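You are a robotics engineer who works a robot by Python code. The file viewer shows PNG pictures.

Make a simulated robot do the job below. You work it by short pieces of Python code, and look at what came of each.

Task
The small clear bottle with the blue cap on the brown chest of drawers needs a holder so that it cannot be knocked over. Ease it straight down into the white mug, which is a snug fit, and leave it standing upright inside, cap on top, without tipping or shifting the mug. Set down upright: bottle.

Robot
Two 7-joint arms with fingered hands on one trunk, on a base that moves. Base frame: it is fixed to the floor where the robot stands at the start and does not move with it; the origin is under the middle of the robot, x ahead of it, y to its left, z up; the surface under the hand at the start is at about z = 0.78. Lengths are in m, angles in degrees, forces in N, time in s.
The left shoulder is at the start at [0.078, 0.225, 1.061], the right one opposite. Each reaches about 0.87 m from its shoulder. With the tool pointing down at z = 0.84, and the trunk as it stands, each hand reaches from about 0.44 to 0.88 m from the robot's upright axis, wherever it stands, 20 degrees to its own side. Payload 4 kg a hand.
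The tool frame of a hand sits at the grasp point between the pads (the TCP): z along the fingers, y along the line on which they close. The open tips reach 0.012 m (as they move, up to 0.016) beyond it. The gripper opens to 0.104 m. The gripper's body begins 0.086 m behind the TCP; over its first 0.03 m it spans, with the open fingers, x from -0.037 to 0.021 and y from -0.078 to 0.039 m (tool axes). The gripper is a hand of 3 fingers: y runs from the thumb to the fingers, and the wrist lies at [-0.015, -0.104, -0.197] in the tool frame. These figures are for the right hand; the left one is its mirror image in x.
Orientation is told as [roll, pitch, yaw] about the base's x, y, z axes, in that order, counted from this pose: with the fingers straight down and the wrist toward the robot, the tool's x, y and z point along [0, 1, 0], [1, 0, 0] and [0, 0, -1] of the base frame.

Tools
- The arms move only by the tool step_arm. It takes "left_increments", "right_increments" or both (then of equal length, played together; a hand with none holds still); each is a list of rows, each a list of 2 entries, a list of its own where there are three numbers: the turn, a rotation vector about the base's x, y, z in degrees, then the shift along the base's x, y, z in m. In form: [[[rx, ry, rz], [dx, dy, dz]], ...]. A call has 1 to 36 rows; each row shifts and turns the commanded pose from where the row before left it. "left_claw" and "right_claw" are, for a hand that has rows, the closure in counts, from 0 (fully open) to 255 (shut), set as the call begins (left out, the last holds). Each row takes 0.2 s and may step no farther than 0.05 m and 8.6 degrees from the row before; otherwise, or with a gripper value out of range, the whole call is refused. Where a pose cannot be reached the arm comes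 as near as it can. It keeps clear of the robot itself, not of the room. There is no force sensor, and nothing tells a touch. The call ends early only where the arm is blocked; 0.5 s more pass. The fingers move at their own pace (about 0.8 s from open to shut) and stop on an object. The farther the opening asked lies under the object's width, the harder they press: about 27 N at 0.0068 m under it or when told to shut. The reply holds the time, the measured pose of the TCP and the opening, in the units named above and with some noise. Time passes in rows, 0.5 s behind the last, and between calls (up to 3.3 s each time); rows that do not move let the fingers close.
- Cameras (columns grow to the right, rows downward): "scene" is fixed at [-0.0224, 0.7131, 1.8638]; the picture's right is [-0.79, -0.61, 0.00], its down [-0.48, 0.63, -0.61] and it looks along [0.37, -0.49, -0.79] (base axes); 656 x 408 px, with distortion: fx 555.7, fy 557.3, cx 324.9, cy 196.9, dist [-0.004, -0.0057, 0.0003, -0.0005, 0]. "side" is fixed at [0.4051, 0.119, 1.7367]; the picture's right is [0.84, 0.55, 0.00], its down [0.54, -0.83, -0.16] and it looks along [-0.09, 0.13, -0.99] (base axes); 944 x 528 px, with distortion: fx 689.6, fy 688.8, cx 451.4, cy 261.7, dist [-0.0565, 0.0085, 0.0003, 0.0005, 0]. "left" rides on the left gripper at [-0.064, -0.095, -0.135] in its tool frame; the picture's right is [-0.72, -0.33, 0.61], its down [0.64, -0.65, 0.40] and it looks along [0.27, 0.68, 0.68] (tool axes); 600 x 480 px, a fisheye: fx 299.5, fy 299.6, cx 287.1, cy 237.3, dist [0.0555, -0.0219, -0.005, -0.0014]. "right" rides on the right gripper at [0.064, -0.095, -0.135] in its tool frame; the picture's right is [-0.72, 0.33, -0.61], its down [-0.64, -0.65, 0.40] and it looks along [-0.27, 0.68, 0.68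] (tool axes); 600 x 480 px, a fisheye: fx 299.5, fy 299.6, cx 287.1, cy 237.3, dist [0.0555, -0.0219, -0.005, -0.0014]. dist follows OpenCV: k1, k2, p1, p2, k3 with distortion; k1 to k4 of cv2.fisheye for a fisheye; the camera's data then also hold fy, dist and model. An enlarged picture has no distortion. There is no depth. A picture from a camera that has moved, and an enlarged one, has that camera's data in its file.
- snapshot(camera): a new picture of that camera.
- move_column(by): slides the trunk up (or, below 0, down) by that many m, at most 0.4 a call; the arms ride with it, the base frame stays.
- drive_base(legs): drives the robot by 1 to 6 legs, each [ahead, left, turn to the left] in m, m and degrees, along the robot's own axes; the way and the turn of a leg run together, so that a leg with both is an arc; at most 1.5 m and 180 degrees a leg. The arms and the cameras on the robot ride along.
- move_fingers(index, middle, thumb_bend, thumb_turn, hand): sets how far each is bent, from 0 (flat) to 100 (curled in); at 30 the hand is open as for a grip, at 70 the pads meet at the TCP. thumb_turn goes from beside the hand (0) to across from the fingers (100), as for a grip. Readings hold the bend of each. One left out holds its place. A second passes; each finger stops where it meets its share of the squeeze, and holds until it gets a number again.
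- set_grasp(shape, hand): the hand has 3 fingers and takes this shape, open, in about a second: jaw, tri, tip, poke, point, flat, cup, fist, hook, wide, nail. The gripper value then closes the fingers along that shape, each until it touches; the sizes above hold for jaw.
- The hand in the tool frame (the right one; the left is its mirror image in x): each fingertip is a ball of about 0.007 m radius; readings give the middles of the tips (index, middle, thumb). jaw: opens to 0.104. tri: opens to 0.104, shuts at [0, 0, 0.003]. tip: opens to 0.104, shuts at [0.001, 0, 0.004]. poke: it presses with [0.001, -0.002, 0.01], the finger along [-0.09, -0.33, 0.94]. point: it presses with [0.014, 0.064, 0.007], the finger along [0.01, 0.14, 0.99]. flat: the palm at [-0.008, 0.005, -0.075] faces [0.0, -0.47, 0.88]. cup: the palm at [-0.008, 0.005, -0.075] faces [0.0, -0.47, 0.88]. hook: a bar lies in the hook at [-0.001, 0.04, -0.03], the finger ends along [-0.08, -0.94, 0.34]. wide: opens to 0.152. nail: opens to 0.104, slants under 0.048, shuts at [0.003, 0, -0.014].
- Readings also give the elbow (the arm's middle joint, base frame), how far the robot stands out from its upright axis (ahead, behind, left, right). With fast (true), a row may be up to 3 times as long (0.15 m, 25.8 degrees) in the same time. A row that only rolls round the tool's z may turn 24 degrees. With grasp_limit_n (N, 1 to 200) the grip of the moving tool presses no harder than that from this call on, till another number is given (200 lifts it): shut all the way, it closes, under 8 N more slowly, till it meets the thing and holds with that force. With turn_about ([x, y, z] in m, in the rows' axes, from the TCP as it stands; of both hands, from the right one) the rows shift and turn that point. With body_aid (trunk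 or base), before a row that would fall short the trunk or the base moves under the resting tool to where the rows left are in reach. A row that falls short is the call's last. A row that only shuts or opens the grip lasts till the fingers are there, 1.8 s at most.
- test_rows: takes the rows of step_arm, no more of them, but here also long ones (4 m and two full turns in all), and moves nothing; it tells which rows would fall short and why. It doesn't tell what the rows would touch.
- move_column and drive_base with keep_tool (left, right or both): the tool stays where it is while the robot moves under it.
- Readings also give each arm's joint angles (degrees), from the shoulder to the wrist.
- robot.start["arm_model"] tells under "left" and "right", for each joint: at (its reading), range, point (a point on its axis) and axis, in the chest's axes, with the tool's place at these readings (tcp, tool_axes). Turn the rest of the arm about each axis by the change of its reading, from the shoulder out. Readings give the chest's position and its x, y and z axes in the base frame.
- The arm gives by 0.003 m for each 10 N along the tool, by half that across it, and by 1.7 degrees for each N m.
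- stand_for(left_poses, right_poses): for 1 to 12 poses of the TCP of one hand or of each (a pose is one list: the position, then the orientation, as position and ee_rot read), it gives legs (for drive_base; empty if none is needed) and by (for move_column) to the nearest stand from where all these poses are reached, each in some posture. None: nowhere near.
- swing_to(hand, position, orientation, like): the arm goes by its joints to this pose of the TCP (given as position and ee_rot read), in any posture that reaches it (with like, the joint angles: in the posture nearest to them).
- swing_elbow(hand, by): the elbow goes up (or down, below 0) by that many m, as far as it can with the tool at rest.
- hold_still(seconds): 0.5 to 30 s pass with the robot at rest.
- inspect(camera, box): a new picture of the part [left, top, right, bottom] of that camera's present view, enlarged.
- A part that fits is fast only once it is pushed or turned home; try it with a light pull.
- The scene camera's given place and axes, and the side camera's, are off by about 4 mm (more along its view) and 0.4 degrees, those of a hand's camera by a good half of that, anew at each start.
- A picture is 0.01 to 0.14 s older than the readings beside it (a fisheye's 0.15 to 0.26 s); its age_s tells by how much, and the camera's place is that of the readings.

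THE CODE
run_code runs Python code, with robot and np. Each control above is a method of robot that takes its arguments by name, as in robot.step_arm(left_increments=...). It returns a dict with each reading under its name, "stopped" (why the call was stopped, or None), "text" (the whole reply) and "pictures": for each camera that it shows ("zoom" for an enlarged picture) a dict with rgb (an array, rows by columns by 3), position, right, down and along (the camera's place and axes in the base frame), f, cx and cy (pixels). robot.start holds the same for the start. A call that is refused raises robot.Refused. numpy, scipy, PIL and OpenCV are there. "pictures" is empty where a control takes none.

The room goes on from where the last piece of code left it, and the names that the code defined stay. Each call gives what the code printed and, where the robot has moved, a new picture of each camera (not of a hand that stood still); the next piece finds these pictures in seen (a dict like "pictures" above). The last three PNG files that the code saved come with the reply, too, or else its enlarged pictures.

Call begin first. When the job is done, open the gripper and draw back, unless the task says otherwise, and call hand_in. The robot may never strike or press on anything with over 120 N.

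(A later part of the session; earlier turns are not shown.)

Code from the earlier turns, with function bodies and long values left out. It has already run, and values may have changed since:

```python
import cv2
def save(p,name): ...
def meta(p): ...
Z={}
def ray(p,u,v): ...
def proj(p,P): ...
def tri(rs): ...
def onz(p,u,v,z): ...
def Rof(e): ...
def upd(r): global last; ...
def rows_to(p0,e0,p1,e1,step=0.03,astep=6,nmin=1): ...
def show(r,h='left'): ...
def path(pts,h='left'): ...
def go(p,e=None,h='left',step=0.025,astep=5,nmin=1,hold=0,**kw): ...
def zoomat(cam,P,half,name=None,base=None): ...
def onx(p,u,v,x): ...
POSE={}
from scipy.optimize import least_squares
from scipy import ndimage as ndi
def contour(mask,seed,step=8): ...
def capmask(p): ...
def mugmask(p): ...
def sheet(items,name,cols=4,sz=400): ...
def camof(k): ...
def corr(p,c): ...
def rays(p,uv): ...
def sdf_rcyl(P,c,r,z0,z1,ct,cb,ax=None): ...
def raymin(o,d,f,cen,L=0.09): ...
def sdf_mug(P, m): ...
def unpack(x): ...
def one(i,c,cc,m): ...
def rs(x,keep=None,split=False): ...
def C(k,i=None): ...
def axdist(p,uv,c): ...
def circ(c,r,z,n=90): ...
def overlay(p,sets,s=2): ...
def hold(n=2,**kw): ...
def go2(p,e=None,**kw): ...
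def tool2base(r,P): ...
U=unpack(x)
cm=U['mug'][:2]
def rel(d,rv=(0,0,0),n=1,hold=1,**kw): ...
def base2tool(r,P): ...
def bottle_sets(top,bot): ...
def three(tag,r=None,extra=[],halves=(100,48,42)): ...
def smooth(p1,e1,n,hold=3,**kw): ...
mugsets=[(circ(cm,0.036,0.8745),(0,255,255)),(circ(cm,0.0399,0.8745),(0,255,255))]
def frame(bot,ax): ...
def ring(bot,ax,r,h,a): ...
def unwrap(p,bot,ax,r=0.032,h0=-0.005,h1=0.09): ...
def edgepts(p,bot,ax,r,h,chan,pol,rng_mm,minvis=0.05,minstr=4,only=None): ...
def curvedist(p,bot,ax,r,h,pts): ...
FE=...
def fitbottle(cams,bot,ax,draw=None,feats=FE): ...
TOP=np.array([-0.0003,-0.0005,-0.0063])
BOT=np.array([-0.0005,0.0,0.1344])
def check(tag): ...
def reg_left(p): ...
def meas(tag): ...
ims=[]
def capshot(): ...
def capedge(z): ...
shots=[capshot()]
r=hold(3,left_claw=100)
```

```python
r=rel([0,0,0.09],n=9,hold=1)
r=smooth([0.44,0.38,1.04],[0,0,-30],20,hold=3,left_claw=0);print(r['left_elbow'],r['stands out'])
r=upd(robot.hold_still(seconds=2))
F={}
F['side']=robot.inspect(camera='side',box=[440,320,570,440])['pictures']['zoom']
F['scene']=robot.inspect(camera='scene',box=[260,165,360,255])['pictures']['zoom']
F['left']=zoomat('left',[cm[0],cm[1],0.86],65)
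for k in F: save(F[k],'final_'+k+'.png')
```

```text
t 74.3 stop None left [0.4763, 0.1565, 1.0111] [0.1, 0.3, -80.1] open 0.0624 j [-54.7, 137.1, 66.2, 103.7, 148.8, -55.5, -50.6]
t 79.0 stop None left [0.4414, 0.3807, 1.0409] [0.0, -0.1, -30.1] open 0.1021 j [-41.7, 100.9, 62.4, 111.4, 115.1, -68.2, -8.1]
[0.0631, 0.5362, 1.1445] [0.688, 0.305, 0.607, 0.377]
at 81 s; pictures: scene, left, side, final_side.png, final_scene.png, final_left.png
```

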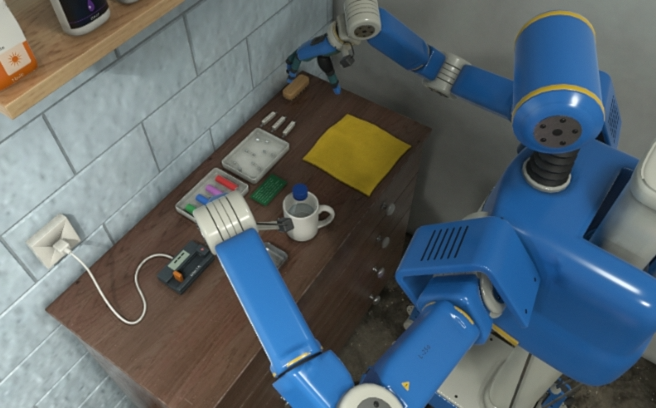

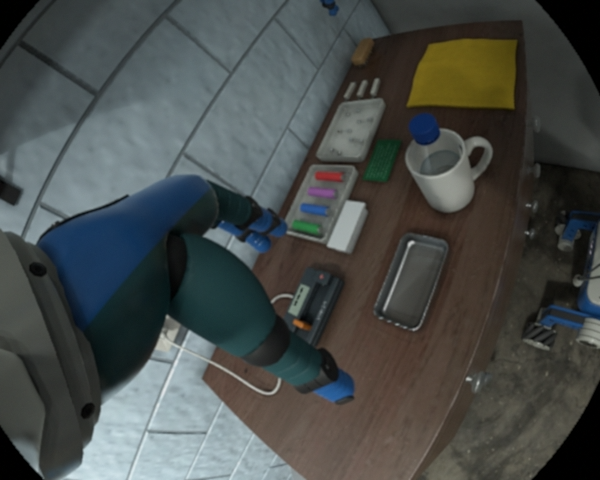

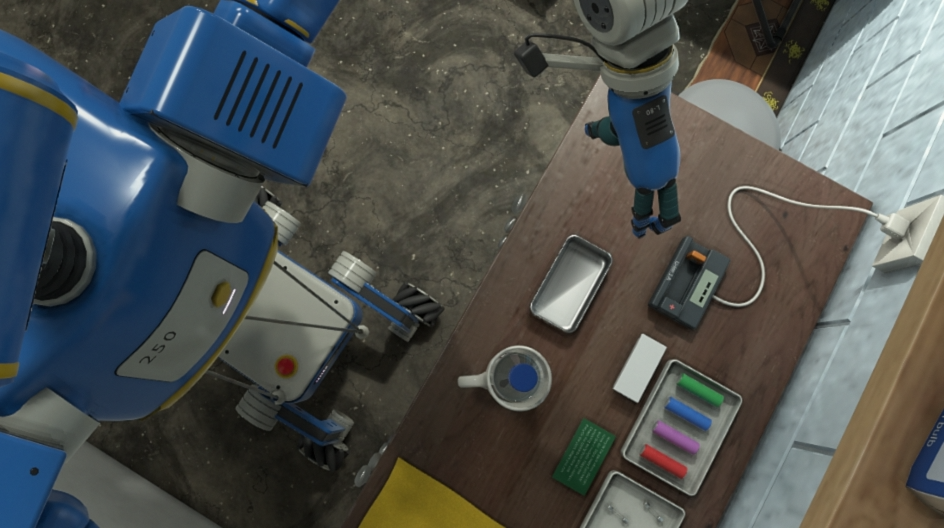

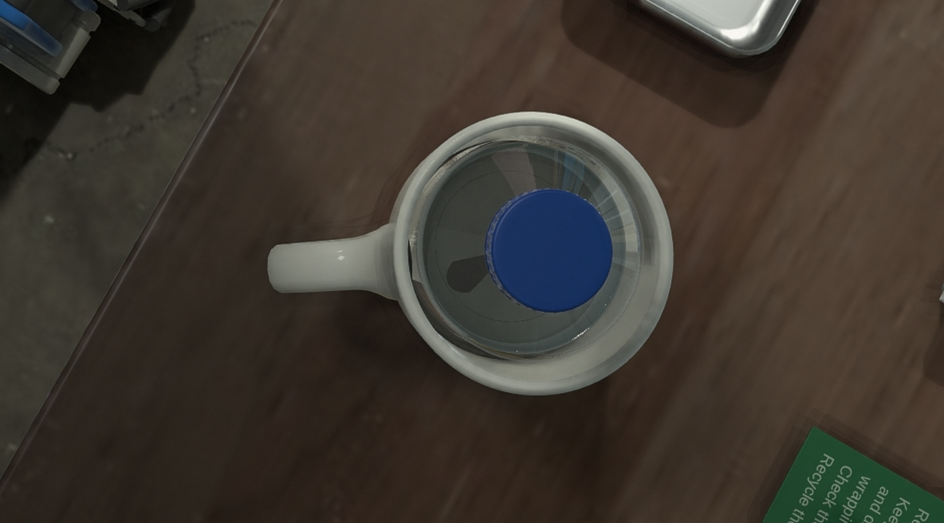

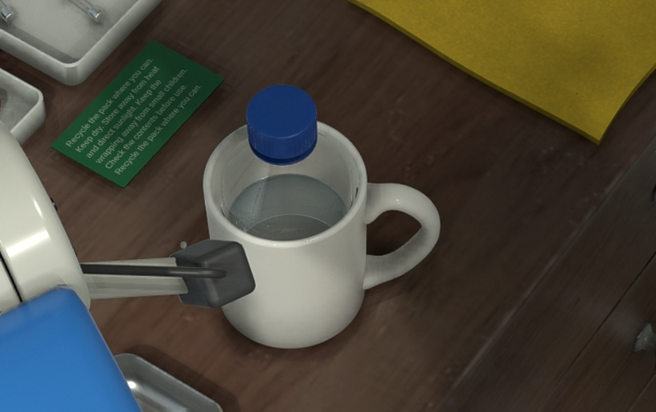

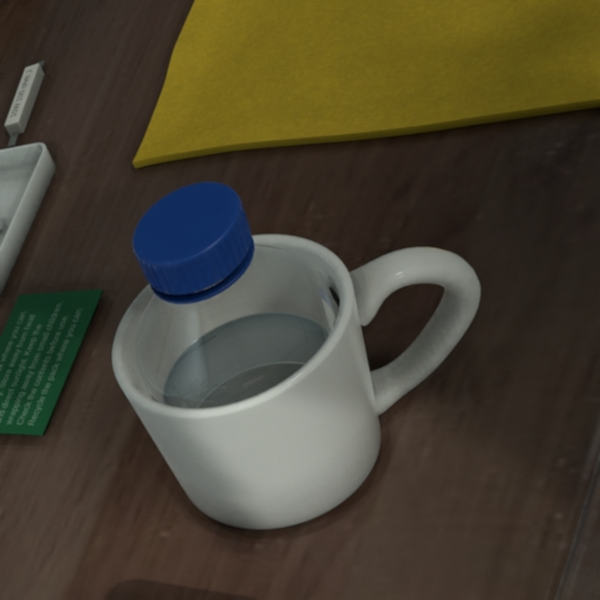

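```python
obs=[]
for k in F:
    p=corr(F[k],U[k]);obs.append((p,contour(capmask(F[k]),proj(p,[cm[0],cm[1],0.925])[0],6)))
def f(y):
    y=y*1e-3;m=U['cap'];out=[]
    for p,c in obs:
        o,d=rays(p,c);out.append(raymin(o,d,lambda P:sdf_rcyl(P,y[:2],m[2],y[2]-(m[4]-m[3]),y[2],m[5],0.0005),np.array([y[0],y[1],0.92]),0.04)*1e3)
    return np.concatenate(out)
s=least_squares(f,[477,156,928.],loss='soft_l1',f_scale=0.3);print('cap top',s.x,'mug centre',cm*1e3,'cap top on the chest',U['cap'][4]*1e3)
def cen(p):
    m=ndi.binary_fill_holes(mugmask(p));lab,_=ndi.label(m);m=lab==lab[253,533];return np.array(ndi.center_of_mass(m)),m.sum()
print('mug outline before',cen(Z['side_m']),'after',cen(F['side']),'(3.5 px = 1 mm)')
```

```text
cap top [476.5187 156.7636 929.3123] mug centre [477.2062 156.0674] cap top on the chest 921.7469435339052
mug outline before (array([253.8505, 513.0587]), np.int64(69900)) after (array([253.6885, 513.4512]), np.int64(69594)) (3.5 px = 1 mm)
at 81 s; pictures: none, as the robot has not moved
```

Request:
hand_in()

```text
Handed in.
```

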